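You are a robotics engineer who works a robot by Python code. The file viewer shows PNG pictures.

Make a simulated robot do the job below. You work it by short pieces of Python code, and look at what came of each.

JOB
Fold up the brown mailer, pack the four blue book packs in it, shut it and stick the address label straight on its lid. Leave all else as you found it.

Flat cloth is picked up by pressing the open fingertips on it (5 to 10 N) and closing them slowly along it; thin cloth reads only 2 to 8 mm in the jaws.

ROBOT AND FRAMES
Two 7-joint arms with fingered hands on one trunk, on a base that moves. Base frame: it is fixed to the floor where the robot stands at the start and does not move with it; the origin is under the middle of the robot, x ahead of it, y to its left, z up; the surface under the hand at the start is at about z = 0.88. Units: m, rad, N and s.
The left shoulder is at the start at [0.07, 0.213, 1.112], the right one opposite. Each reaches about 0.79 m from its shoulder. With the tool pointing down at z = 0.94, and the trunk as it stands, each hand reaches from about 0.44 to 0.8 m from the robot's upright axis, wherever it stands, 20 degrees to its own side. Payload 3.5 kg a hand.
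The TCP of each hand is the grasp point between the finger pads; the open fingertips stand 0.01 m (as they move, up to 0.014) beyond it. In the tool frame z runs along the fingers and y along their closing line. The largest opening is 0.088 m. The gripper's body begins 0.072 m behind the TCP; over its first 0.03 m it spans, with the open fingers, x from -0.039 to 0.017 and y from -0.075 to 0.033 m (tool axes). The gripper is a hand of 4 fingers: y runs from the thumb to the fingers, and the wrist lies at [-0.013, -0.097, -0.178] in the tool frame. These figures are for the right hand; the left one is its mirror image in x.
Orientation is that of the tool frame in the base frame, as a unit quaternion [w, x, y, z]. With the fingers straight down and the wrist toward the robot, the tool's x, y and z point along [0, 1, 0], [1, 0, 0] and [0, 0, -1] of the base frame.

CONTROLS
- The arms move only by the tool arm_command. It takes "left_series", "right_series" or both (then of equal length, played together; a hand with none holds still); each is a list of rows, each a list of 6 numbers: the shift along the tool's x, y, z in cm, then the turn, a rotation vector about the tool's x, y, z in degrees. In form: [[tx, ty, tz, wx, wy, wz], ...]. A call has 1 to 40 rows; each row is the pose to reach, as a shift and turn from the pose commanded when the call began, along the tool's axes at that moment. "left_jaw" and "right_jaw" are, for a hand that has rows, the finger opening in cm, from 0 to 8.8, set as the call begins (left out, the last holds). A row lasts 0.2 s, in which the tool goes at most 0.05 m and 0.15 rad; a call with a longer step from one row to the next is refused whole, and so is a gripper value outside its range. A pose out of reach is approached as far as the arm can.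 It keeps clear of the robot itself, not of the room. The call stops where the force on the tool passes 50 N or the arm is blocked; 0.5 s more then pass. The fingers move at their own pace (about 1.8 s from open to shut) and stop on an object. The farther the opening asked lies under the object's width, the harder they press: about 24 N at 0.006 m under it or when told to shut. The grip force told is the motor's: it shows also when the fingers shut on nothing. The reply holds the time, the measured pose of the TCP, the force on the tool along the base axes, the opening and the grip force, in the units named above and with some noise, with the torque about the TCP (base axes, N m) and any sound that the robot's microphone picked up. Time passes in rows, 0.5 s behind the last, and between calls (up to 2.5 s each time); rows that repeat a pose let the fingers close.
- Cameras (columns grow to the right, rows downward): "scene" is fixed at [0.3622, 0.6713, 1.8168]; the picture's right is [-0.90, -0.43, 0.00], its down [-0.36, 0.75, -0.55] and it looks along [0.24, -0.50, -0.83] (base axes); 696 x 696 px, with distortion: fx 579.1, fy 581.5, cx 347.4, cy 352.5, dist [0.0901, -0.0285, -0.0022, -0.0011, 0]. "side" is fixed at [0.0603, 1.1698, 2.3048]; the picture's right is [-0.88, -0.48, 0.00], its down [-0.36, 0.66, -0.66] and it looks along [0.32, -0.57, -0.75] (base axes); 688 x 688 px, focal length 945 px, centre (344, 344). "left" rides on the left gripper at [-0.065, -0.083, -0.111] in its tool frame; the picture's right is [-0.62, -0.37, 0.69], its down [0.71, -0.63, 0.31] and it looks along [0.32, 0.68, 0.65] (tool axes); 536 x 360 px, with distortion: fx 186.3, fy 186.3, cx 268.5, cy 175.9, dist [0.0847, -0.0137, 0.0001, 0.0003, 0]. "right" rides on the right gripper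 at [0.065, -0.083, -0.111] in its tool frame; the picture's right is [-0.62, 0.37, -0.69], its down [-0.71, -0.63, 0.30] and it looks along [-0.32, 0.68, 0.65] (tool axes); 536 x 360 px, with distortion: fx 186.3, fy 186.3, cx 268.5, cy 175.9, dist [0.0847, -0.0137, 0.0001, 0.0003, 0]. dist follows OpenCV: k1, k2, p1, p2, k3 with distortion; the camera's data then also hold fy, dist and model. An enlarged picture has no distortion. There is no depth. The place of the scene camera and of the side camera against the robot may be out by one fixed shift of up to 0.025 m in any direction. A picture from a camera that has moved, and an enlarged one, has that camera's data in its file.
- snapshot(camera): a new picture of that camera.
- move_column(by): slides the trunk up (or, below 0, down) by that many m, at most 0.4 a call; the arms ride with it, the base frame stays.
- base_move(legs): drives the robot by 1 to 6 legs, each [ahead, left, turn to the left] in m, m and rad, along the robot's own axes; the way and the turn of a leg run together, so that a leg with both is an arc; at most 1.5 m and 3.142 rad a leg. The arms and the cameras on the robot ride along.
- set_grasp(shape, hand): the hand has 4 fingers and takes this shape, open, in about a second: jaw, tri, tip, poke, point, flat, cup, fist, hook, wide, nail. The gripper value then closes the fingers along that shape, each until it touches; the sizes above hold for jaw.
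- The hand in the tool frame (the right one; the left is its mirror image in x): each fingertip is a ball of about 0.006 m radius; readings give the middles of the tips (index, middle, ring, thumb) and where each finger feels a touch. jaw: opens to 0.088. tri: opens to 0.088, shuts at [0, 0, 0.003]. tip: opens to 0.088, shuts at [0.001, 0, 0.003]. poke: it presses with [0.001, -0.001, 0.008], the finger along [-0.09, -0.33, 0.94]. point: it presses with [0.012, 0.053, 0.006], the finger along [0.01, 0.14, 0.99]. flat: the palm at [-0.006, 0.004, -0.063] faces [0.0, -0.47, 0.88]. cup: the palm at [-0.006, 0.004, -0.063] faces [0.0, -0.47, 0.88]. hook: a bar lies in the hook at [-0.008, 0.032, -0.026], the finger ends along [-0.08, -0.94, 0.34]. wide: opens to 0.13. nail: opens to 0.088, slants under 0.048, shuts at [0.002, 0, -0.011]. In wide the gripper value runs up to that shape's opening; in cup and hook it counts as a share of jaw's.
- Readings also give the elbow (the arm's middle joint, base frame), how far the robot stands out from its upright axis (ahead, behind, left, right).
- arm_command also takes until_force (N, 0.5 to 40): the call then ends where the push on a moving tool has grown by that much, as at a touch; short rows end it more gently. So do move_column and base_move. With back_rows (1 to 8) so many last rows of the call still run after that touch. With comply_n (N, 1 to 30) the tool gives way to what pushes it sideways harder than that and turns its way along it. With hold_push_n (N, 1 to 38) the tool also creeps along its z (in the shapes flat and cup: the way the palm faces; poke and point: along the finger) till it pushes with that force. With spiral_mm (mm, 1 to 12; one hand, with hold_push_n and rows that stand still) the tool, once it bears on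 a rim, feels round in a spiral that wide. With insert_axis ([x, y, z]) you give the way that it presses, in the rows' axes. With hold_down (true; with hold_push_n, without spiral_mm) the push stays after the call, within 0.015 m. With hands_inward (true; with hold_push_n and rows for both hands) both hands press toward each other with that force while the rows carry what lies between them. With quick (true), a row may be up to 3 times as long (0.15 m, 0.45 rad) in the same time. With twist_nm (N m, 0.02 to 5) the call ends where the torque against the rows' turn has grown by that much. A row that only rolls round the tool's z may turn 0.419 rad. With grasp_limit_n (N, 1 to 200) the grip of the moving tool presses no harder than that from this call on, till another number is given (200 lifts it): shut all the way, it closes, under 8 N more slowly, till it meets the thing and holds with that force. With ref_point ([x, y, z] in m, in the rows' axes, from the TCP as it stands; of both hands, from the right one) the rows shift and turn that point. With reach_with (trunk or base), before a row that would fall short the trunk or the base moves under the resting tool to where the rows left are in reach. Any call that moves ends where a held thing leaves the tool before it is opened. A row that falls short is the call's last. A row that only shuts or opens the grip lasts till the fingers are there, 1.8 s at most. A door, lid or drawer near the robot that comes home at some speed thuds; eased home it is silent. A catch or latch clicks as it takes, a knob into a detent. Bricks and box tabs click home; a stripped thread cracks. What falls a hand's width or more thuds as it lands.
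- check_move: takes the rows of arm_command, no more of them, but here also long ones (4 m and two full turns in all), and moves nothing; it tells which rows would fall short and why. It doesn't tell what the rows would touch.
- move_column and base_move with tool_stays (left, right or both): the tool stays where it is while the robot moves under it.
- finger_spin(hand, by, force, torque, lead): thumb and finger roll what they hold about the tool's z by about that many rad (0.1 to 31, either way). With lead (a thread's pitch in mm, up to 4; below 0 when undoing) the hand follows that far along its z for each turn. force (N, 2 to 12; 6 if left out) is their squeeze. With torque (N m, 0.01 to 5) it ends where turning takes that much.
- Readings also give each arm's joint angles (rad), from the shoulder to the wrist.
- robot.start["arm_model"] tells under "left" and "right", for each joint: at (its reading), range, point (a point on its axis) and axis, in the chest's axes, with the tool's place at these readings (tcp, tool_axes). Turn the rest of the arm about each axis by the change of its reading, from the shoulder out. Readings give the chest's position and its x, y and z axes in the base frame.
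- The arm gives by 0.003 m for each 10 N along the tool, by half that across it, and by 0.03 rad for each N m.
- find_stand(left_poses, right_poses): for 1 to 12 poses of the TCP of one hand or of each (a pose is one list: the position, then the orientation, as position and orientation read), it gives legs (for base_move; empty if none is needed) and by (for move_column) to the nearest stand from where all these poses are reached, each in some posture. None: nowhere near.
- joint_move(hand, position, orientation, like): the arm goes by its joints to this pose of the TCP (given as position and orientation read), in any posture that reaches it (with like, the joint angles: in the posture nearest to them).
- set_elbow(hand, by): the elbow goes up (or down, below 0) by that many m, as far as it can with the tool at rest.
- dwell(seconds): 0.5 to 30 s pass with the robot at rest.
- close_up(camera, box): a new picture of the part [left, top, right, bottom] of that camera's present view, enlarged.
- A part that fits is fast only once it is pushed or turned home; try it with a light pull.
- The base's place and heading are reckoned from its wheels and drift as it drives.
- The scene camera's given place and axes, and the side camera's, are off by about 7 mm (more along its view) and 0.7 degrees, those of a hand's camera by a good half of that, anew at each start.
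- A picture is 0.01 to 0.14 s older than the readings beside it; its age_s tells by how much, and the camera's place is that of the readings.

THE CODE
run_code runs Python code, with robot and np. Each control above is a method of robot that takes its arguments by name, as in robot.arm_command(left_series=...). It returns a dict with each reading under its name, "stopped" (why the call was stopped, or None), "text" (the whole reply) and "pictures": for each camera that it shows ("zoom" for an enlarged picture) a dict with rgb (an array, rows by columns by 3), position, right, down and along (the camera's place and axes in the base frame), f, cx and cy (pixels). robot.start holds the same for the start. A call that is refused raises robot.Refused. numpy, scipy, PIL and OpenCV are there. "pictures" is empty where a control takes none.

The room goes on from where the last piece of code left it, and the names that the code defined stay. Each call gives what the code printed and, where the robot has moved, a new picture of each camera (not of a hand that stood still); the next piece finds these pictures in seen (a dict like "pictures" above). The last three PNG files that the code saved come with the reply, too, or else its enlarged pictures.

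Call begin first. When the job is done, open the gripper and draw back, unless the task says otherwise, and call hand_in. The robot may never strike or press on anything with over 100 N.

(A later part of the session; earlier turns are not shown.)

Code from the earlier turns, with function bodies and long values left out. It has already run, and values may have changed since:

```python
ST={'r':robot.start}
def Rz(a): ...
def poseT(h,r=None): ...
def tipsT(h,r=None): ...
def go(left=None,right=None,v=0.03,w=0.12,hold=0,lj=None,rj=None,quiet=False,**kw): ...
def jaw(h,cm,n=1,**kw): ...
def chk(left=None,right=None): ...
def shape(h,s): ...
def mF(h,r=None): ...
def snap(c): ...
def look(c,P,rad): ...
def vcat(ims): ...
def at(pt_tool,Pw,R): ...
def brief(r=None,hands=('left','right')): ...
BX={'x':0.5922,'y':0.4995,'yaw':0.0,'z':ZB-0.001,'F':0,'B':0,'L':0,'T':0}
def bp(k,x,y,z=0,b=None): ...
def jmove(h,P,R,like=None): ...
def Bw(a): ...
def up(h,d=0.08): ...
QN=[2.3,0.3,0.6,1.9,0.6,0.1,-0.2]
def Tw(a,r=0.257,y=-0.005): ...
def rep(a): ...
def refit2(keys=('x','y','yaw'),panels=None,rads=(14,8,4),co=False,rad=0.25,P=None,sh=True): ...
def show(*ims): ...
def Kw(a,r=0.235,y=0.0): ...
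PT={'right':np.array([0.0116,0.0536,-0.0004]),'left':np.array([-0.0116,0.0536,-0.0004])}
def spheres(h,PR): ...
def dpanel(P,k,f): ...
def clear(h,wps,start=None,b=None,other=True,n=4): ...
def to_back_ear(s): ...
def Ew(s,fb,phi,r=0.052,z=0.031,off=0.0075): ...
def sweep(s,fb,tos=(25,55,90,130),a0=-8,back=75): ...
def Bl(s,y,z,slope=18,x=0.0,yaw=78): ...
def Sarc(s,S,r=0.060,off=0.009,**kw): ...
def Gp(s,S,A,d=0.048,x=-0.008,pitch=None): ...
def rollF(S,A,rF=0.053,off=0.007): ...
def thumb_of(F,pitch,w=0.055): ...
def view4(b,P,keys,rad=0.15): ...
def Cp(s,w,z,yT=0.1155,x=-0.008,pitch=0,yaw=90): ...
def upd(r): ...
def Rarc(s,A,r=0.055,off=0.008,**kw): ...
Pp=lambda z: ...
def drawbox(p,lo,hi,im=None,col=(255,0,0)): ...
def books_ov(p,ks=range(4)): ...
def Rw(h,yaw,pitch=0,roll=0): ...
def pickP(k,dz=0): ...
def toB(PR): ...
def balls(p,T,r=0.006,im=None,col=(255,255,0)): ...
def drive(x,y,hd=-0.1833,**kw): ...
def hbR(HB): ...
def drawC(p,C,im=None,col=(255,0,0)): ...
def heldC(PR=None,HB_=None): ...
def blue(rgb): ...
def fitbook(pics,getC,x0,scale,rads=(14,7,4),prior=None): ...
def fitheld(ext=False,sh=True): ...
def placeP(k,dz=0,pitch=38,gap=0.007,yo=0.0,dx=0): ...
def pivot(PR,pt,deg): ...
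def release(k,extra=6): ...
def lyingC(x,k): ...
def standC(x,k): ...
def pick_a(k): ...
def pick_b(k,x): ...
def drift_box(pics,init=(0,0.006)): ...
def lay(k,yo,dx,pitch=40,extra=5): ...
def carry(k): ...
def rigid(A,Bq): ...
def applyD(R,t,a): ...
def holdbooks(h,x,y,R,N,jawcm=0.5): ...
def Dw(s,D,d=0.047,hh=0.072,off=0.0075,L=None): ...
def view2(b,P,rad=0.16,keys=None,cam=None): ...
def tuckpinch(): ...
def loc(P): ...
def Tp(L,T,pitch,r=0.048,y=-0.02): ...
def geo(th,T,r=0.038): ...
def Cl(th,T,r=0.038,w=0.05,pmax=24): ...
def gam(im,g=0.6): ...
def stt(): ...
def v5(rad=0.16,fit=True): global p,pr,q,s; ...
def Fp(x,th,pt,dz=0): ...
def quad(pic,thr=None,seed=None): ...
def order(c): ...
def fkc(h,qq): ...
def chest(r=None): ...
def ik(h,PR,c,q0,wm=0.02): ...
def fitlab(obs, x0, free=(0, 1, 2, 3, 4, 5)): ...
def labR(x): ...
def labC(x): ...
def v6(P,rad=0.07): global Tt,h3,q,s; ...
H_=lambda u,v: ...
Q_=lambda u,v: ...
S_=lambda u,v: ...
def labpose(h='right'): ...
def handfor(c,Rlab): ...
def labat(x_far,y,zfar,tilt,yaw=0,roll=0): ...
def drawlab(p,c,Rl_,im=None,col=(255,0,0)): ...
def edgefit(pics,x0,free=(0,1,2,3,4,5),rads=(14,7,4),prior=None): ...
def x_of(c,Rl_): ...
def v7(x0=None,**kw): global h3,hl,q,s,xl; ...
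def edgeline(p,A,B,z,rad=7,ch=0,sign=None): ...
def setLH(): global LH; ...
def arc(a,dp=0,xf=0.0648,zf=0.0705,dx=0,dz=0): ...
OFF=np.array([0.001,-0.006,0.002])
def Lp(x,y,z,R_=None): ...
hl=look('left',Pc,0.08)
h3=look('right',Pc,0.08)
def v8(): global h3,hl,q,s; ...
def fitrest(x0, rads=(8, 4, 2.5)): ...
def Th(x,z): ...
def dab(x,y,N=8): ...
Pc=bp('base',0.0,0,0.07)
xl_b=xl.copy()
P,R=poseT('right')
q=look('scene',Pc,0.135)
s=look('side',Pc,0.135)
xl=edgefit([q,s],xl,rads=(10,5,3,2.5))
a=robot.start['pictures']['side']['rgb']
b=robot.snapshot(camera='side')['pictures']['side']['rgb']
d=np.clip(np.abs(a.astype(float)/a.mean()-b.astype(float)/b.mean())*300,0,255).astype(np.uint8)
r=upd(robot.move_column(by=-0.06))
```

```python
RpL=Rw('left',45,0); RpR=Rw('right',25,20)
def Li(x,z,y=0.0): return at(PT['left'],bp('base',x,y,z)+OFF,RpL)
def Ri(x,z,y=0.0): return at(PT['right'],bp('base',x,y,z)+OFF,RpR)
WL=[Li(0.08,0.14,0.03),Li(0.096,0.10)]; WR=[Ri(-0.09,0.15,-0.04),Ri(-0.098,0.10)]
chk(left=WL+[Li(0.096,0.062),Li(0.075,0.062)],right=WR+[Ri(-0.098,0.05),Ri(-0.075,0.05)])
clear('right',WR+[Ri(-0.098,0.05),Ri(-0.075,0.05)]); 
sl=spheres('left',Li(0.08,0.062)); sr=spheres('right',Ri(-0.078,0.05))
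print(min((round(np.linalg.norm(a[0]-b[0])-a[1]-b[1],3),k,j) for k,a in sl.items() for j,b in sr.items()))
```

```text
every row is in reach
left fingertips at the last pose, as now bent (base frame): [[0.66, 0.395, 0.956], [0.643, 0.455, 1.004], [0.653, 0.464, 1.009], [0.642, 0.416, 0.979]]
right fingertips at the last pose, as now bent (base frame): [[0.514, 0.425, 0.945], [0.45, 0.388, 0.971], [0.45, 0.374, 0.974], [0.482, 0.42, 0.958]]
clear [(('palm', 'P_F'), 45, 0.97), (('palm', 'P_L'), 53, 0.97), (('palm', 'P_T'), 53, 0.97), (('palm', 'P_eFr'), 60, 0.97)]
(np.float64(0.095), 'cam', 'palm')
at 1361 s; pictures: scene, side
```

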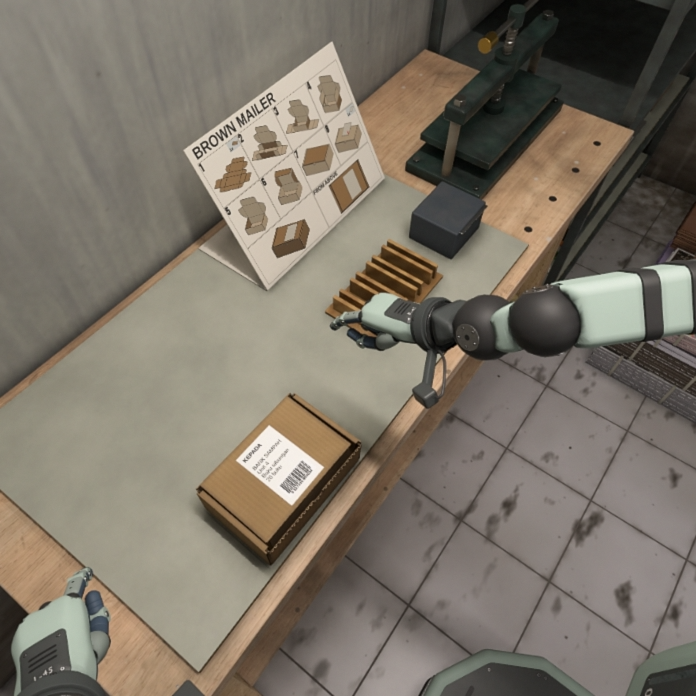

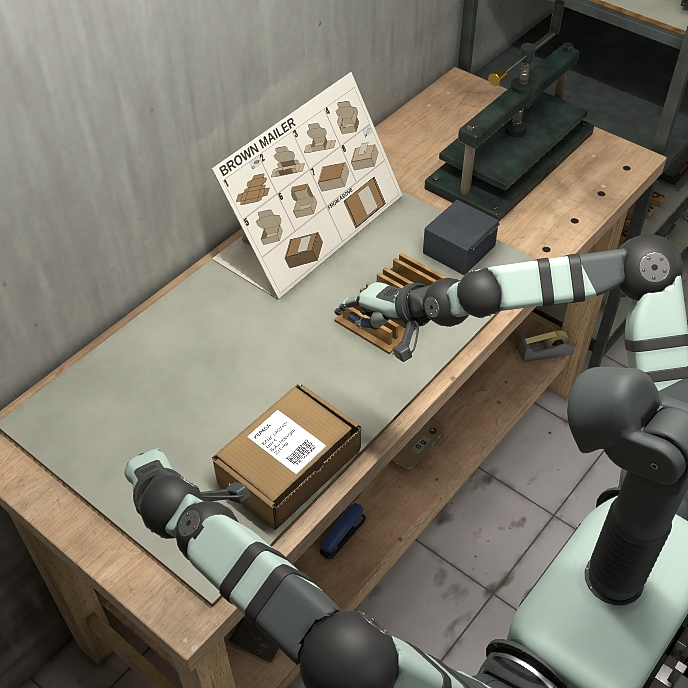

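```python
r=go(left=WL,right=WR,v=0.02,w=0.08)
r=go(left=[Li(0.096,0.058)],right=[Ri(-0.096,0.048)],v=0.005,hold=2,until_force=2)
def v9():
    global q,s,hl,h3
    Pc=bp('base',0.0,0,0.06)
    q=look('scene',Pc,0.135); s=look('side',Pc,0.135); hl=snap('left'); h3=snap('right')
    Tt=np.array([tipsT('left')[0],tipsT('right')[0]])-OFF; print(loc(Tt).round(4))
    show(vcat([gam(h3['rgb']),hl['rgb']]),balls(q,Tt),balls(s,Tt))
v9()
```

```text
L [0.5709 0.5533 0.9943] z [ 0. -0. -1.] y [ 0.71 -0.7   0.  ] F [0.6 0.3 0. ] w 0.0 0.1 point q [ 1.7  -0.19  0.39  0.34 -0.04 -0.83 -0.64] 
R [0.366  0.4808 0.9779] z [ 0.31  0.15 -0.94] y [0.85 0.39 0.34] F [ 0.2  0.  -0.1] w 0.0 0.2 point q [ 2.12  0.61  0.73  2.26  0.31  0.78 -0.74] 
L [0.5674 0.5549 0.9535] z [-0.  0. -1.] y [ 0.71 -0.71 -0.  ] Fm [0.2 0.3 0. ] w 0.0 0.2 point q [ 1.62 -0.19  0.37  0.31 -0.05 -0.79 -0.66] 
R [0.3661 0.4811 0.9253] z [ 0.31  0.14 -0.94] y [0.85 0.4  0.34] Fm [ 0.  -0.2 -0.1] w 0.0 0.0 point q [ 1.94  0.61  0.68  2.19  0.07  0.87 -0.98] 
[[ 0.0938  0.0003  0.0578]
 [-0.0976 -0.0002  0.0471]]
at 1369 s; pictures: scene, right, left, side, v131.png
```

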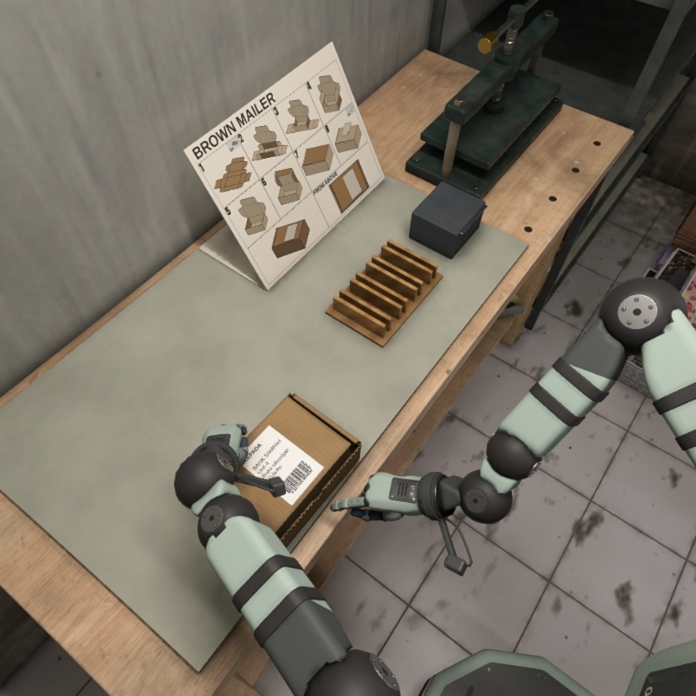

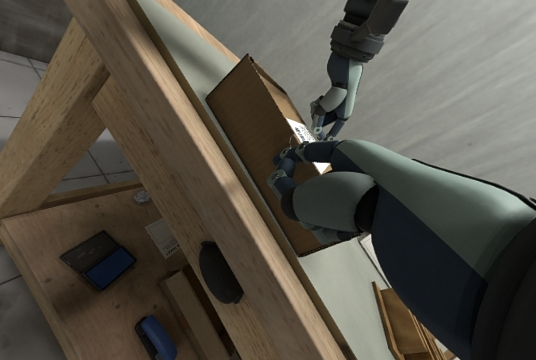

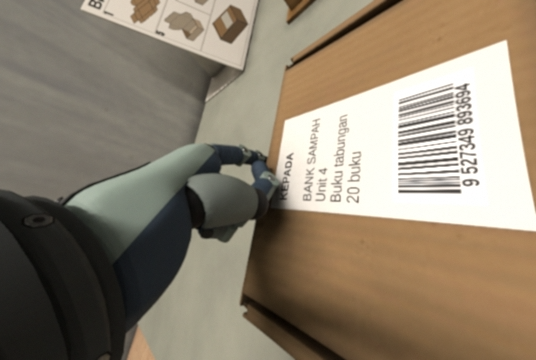

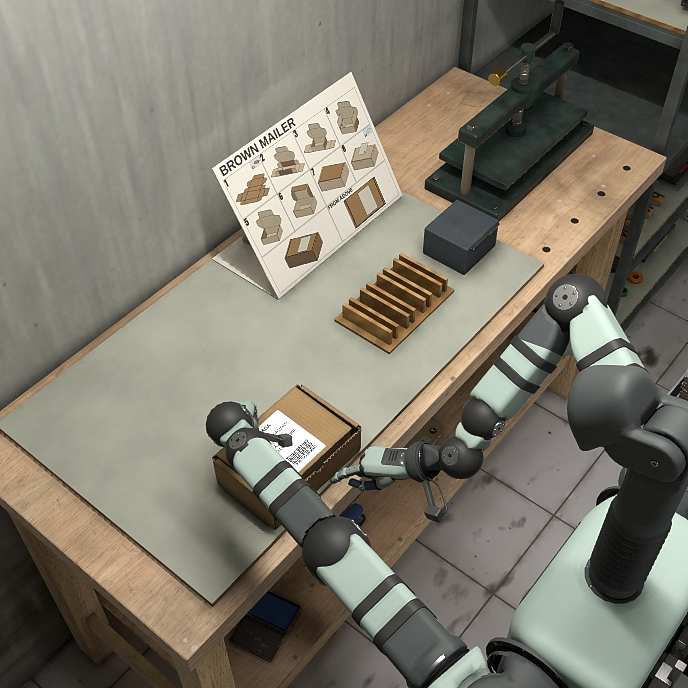

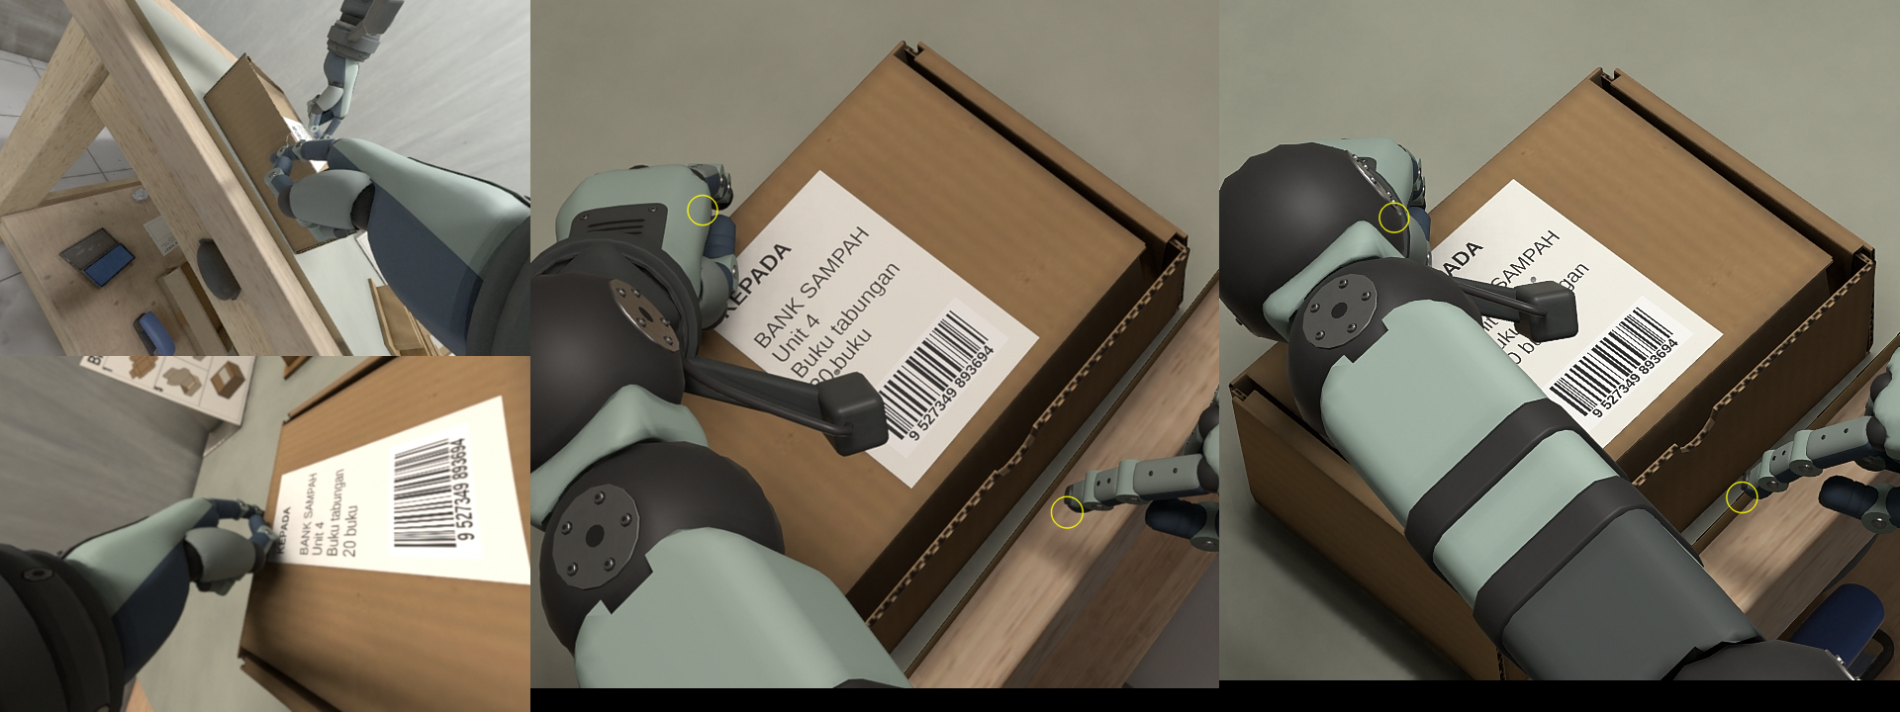

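```python
def both():
    print('   x L %.4f R %.4f'%(loc(tipsT('left')-OFF)[0][0],loc(tipsT('right')-OFF)[0][0]),'FL',mF('left').round(1),'FR',mF('right').round(1),ST['r'].get('left_touch'),ST['r'].get('right_touch'))
r=go(right=[Ri(-0.078,0.048,0.004)],v=0.0015,hold=3,until_force=1.5,quiet=True); print(r['stopped'])
r=go(left=[Li(0.080,0.058,0.004)],v=0.0015,hold=3,until_force=1.5,quiet=True); print(r['stopped'])
r=upd(robot.dwell(seconds=1.0)); both()
v9()
```

```text
None
stopped in row 9 (left hand): the force on the tool changed by as much as was asked; the commanded pose now lies on the row's line, as far along as the tool got
   x L 0.0856 R -0.0796 FL [ 1.6 -0.2  0.8] FR [-0.3  0.  -0.1] [[-0.0138, 0.048, -0.01], None, None, None] [[0.0077, 0.0, 0.0047], [-0.0073, 0.0001, 0.0049], None, [0.0002, -0.001, 0.0024]]
[[ 0.0856  0.0025  0.0575]
 [-0.0796  0.0032  0.0474]]
at 1376 s; pictures: scene, right, left, side, v132.png
```

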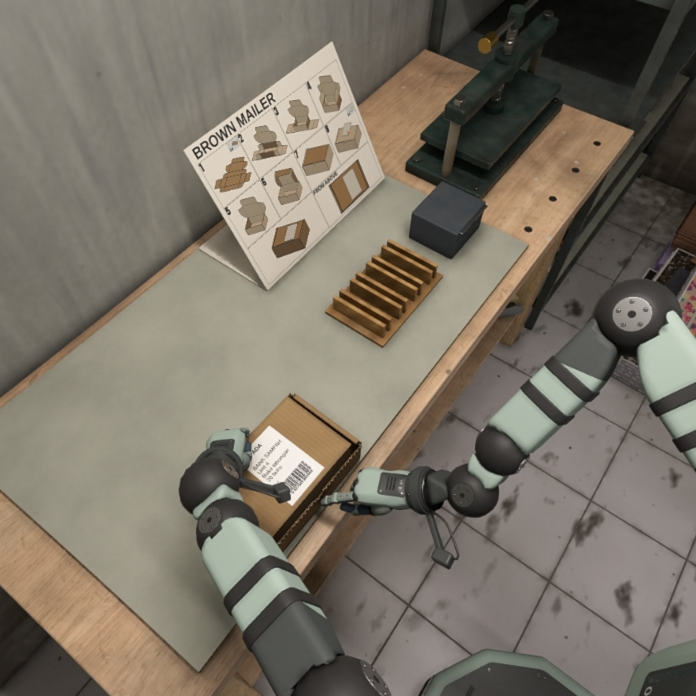

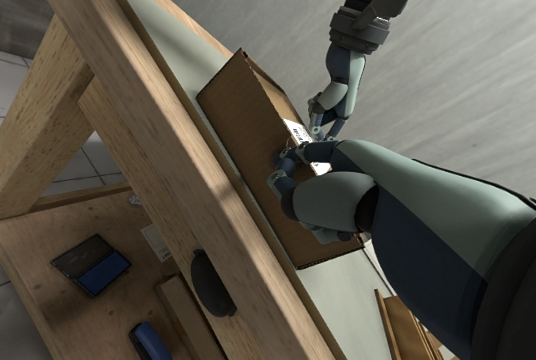

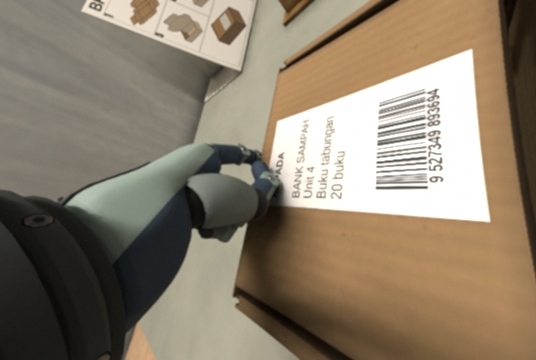

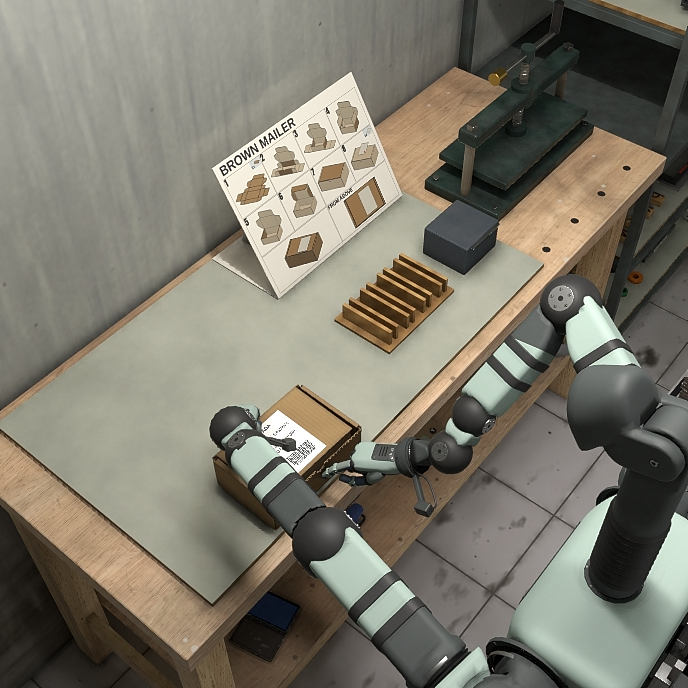

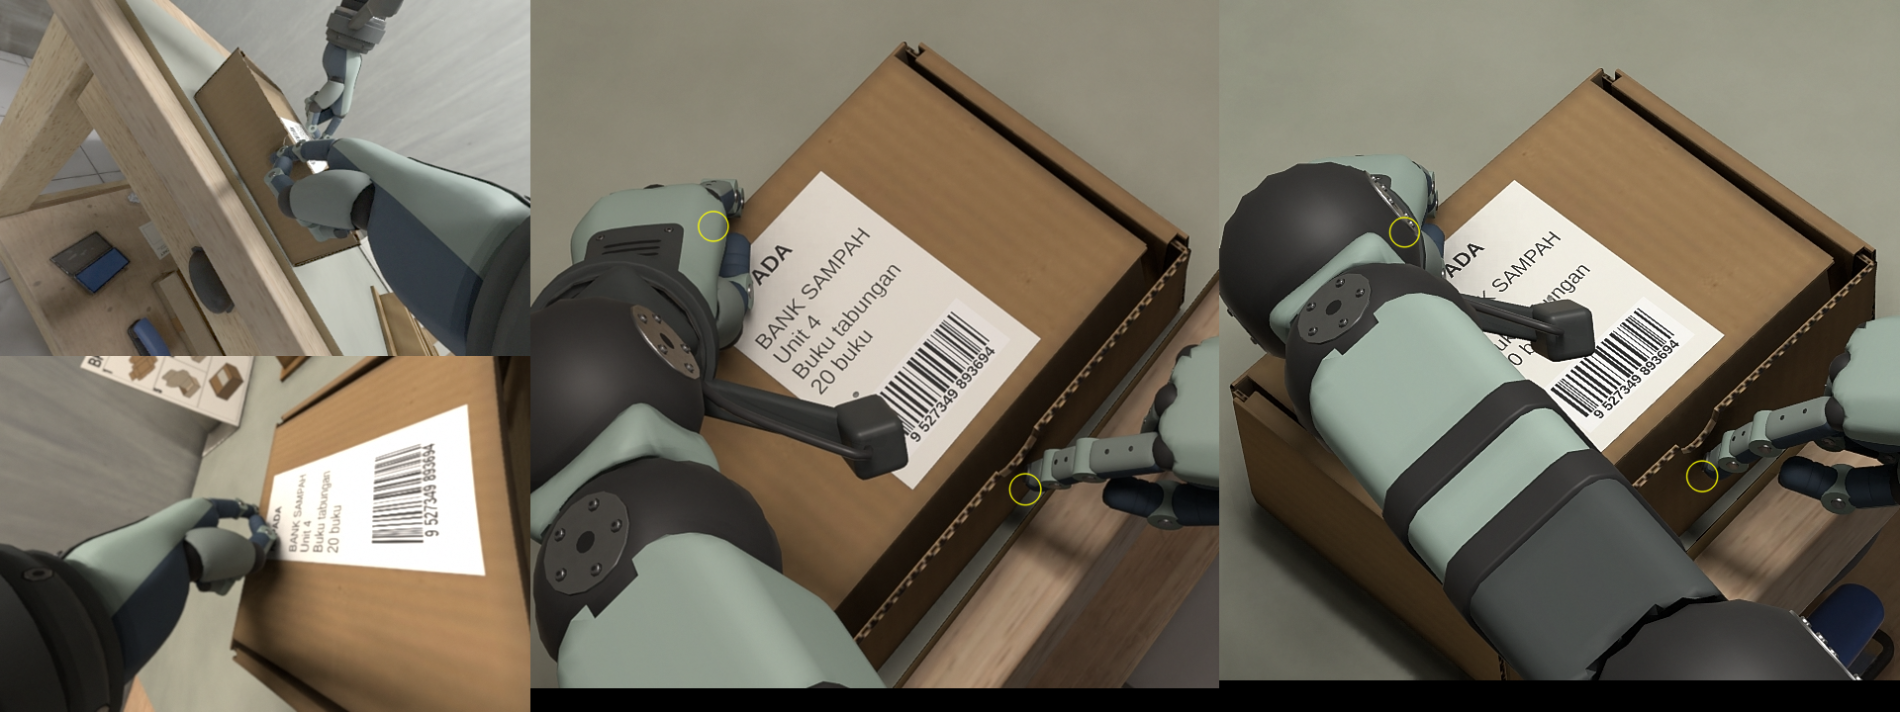

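```python
ex=Rz(BX['yaw'])@np.array([1.,0,0])
def gap():
    Pc=bp('base',0.0,-0.03,0.06); p_=look('scene',Pc,0.12)
    b=edgeline(p_,(0.073,-0.09),(0.073,-0.05),0.0705,rad=22,ch=[1,0,-1]); f=edgeline(p_,(-0.062,-0.085),(-0.062,-0.05),0.068,rad=18,ch=[1,0,0])
    return b[1],f[1]
print(gap())
def step(dl,dr):
    PL,RL=poseT('left'); PR_,RR=poseT('right')
    r=go(left=[(PL-ex*dl,RL)],right=[(PR_+ex*dr,RR)],v=0.001,hold=4,quiet=True); both(); print('   lid back/front',gap()); return max(abs(mF('left')[0]),abs(mF('right')[0]))
for dl,dr in ((0.0,0.003),(0.002,0.002),(0.002,0.002),(0.002,0.001)):
    if step(dl,dr)>7: break
v9()
```

```text
(0.0778, -0.0586)
   x L 0.0837 R -0.0786 FL [ 2.4 -0.8  0.8] FR [-3.1  0.5  0.1] [[-0.014, 0.048, -0.0106], None, None, None] [[0.0089, 0.0552, 0.0041], None, None, None]
   lid back/front (0.0774, -0.0589)
   x L 0.0829 R -0.0755 FL [ 2.8 -0.2  0.9] FR [-4.3  0.  -0.9] [[-0.0148, 0.0485, -0.01], None, None, None] [[0.0086, 0.0591, 0.0036], None, None, None]
   lid back/front (0.0763, -0.0661)
   x L 0.0834 R -0.0729 FL [ 3.2 -0.1  0.2] FR [-4.2  0.1 -1.2] [[-0.0135, 0.0485, -0.0095], None, None, None] [[0.0091, 0.0584, 0.003], None, None, None]
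   lid back/front (0.075, -0.064)
   x L 0.0806 R -0.0712 FL [ 3.6 -0.3  1. ] FR [-3.4  0.3 -0.4] [[-0.0138, 0.049, -0.0106], None, None, None] [[0.0093, 0.0585, 0.0043], None, None, None]
   lid back/front (0.0732, -0.0641)
[[ 0.0806  0.0039  0.0579]
 [-0.0712  0.0037  0.0479]]
at 1382 s; pictures: scene, right, left, side, v133.png
```

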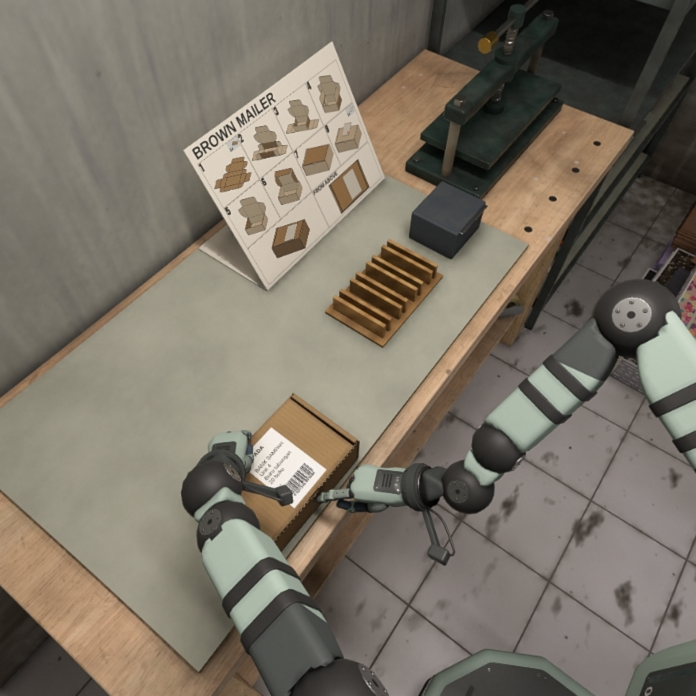

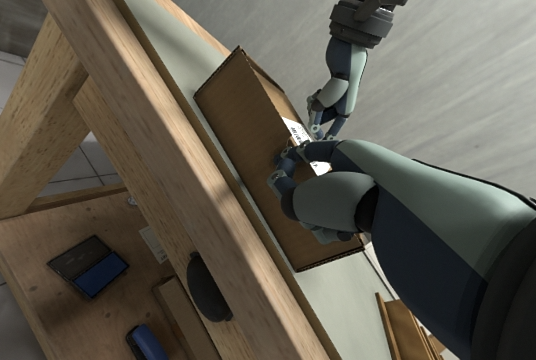

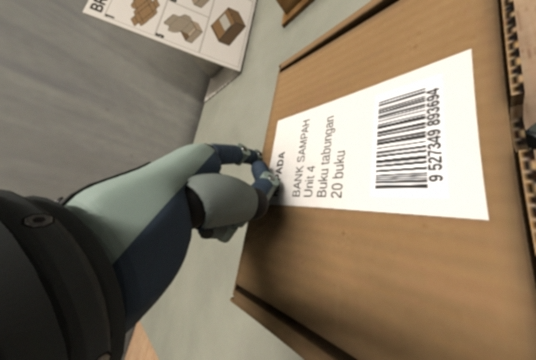

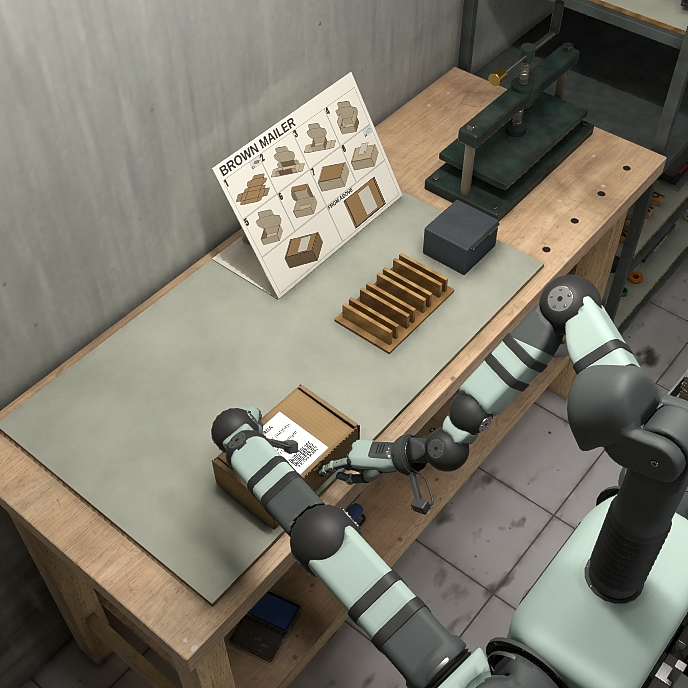

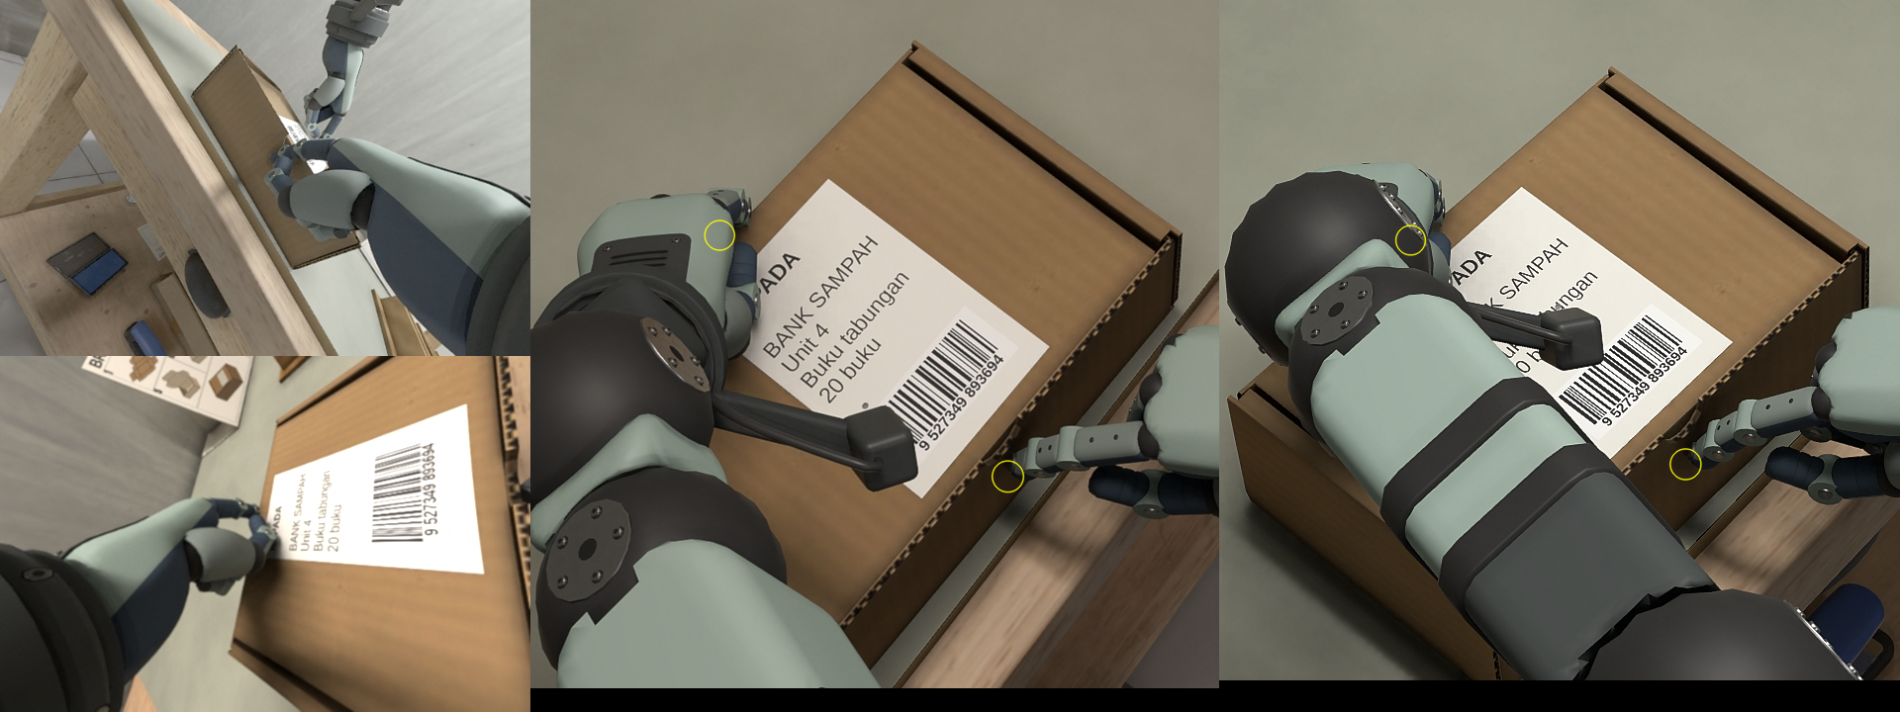

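```python
r=upd(robot.dwell(seconds=20)); both()
PL,RL=poseT('left'); PR_,RR=poseT('right')
r=go(left=[(PL+ex*0.011,RL)],right=[(PR_-ex*0.016,RR)],v=0.0007,hold=4,quiet=True); both()
PL,RL=poseT('left'); PR_,RR=poseT('right')
r=go(left=[(PL+ex*0.003+[0,0,0.04],RL),(np.array([0.50,0.72,1.08]),RL),(np.array([0.44,0.80,1.15]),Rw('left',20,10))],
     right=[(PR_-ex*0.005+[0,0,0.05],RR),(np.array([0.38,0.42,1.07]),RR),(np.array([0.42,0.33,1.13]),Rw('right',5,15))],v=0.015,w=0.08,hold=3)
r=upd(robot.dwell(seconds=8))
def fin():
    global q,s,xl
    Pc=bp('base',0.0,0,0.06)
    q=look('scene',Pc,0.135); s=look('side',Pc,0.135)
    xl=edgefit([q,s],xl,rads=(16,8,3,2.5)); print((xl-xl_b).round(4)); dx=xl[0]-xl_b[0]
    for p_ in (q,s):
        print('back',edgeline(p_,(0.077+dx,-0.09),(0.077+dx,0.09),0.0705,ch=[1,0,-1]),'front',edgeline(p_,(-0.0595+dx,-0.085),(-0.0605+dx,0.085),0.068,rad=5,ch=[1,0,0]))
    show(q['rgb'],s['rgb'])
fin()
```

```text
x L 0.0799 R -0.0712 FL [ 3.7 -0.4  0.6] FR [-4.3 -0.5  0.9] [[-0.0139, 0.048, -0.0102], None, None, None] [[0.0095, 0.0587, 0.0048], None, None, None]
   x L 0.0888 R -0.0881 FL [-0.1  0.1 -0.1] FR [0.2 0.1 0.2] [[-0.0139, 0.048, -0.0102], None, None, None] [[0.0095, 0.0587, 0.0048], None, None, None]
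L [0.4407 0.7976 1.1489] z [ 0.17 -0.06 -0.98] y [ 0.92 -0.34  0.18] Fm [-0.2  0.1  0.1] w 0.0 0.1 point q [ 2.76  0.41  0.09  1.78 -0.02 -0.26 -0.6 ] 
R [0.4183 0.3292 1.1276] z [ 0.26  0.03 -0.97] y [0.96 0.09 0.26] Fm [-0.  -0.2 -0. ] w 0.0 0.1 point q [ 2.64  0.83  0.7   2.06  0.79  0.21 -0.52] 
label [ 0.502   0.5151  0.9641  0.0589 -1.3604  0.4757] n [120, 120] mad 0.17 yaw-box 1.27
[[ 0.0568  0.0379  0.0718]
 [ 0.0586 -0.0383  0.0711]
 [-0.0557 -0.0409  0.0684]
 [-0.0574  0.0353  0.0691]]
[-0.0048  0.0008  0.0004  0.1261  0.055   0.0245]
back (0.63, 0.0721, 0.0316, 0.02) front (0.49, -0.0647, 0.0, 0.35)
back (0.6, 0.0724, -0.0004, 0.03) front (0.53, -0.0646, -0.002, 0.34)
at 1423 s; pictures: scene, right, left, side, v134.png
```

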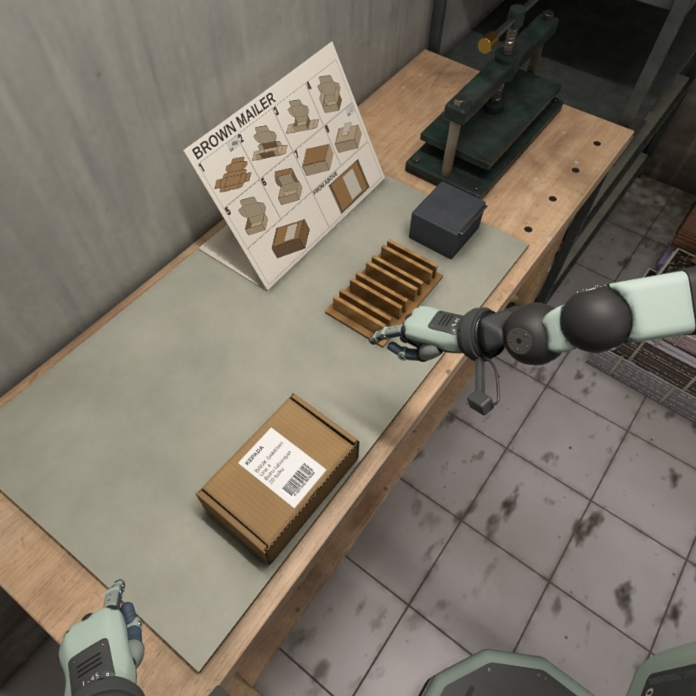

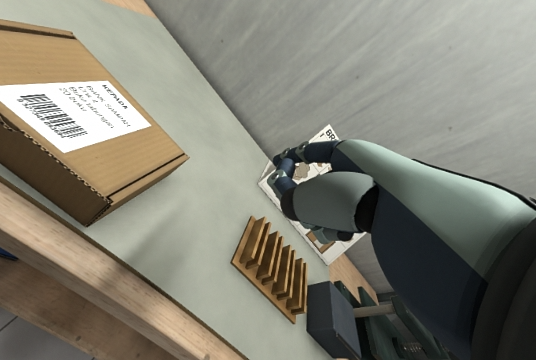

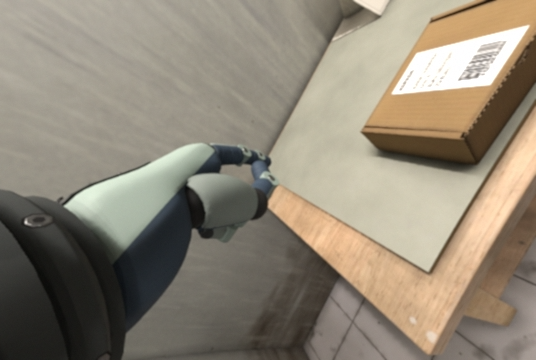

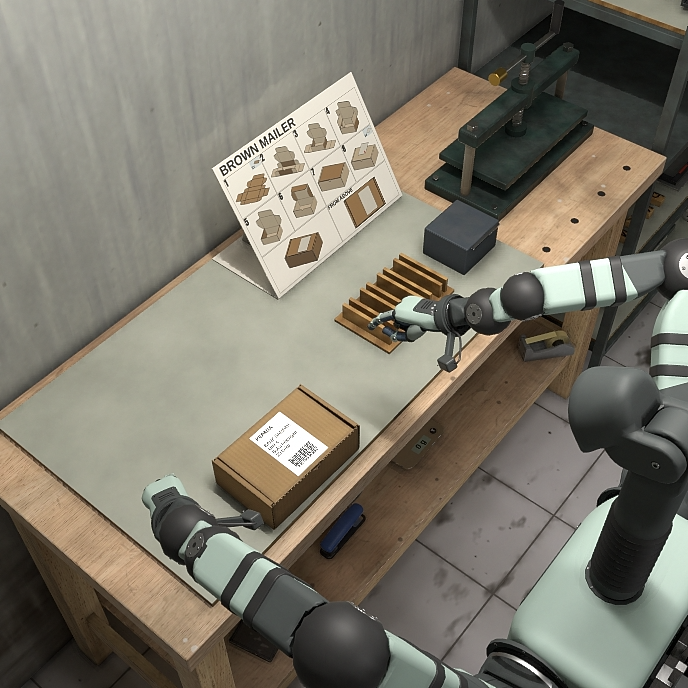

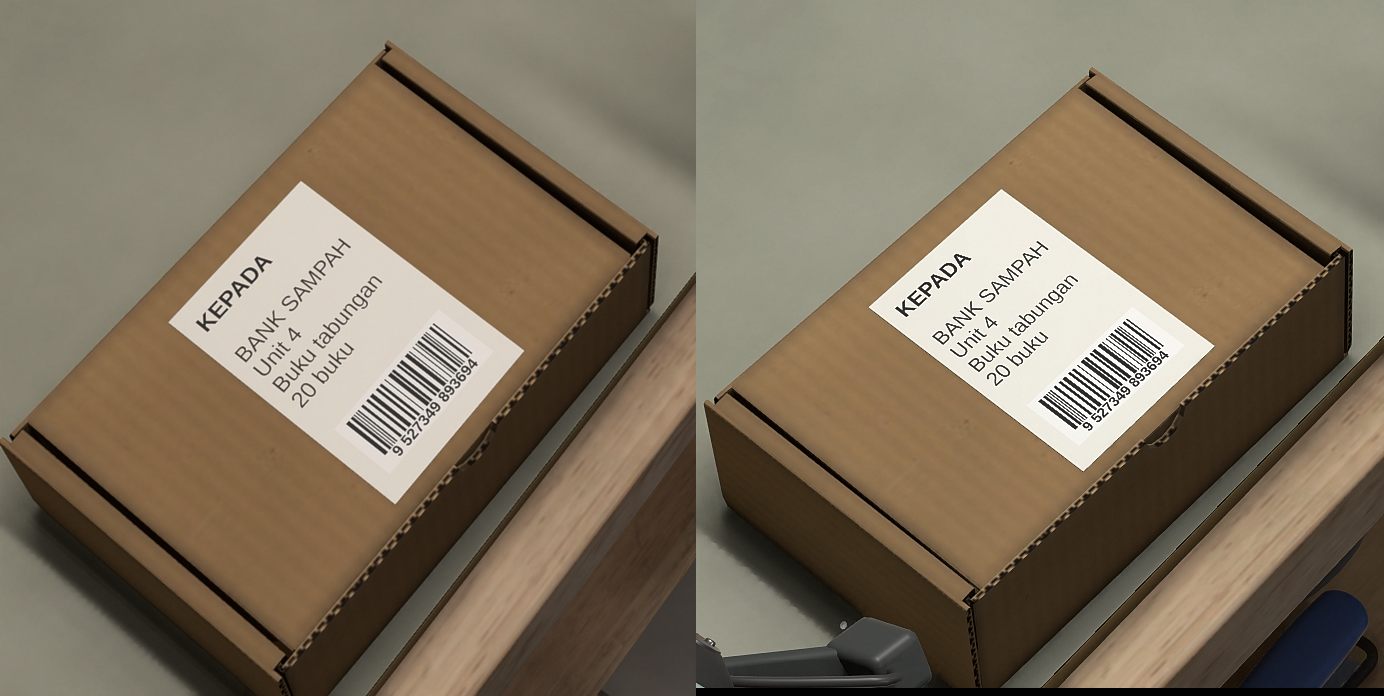

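```python
shape('left','jaw'); shape('right','jaw')
drive(-0.27,0.55)
r=upd(robot.dwell(seconds=20)); brief(r)
fin()
Pc=bp('base',0,0,0.04)
a=look('side',bp('base',0,0.105,0.04),0.085); b=look('scene',bp('base',0,0.105,0.04),0.085); c=look('right',Pc,0.16); d=look('left',Pc,0.16)
show(gam(a['rgb']),gam(b['rgb']),vcat([gam(c['rgb']),gam(d['rgb'])]))
```

```text
L [0.4405 0.7976 1.149 ] z [ 0.17 -0.06 -0.98] y [ 0.92 -0.34  0.18] F [0.4 0.1 0.1] w 0.0827 0.0 jaw q [ 2.76  0.41  0.09  1.78 -0.02 -0.26 -0.6 ] 
R [0.4182 0.3292 1.1278] z [ 0.26  0.03 -0.97] y [0.96 0.09 0.26] F [-0.7 -0.2  0.2] w 0.082 0.0 jaw q [ 2.64  0.83  0.7   2.06  0.79  0.21 -0.52] 
base [-0.2656  0.5521  0.    ] -0.154 None
L [0.3056 0.8007 1.1489] z [ 0.17 -0.06 -0.98] y [ 0.92 -0.34  0.18] Fm [-0. -0. -0.] w 0.0879 0.0 jaw q [ 2.76  0.41  0.09  1.78 -0.02 -0.26 -0.6 ] 
R [0.2838 0.3299 1.1297] z [ 0.26  0.02 -0.97] y [0.96 0.08 0.26] Fm [ 0. -0. -0.] w 0.0825 0.1 jaw q [ 2.64  0.83  0.7   2.06  0.8   0.21 -0.51] 
label [ 0.502   0.5151  0.9641  0.0618 -1.3759  0.4736] n [120, 120] mad 0.17 yaw-box 1.28
[[ 0.0568  0.0379  0.0718]
 [ 0.0586 -0.0383  0.0712]
 [-0.0557 -0.0408  0.0684]
 [-0.0574  0.0353  0.069 ]]
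[-0.0048  0.0008  0.0004  0.1289  0.0394  0.0224]
back (0.62, 0.0723, 0.0096, 0.02) front (0.57, -0.0647, 0.0115, 0.29)
back (0.6, 0.0725, -0.0081, 0.02) front (0.55, -0.0645, -0.0035, 0.33)
at 1447 s; pictures: scene, right, left, side, v135.png, v136.png
```

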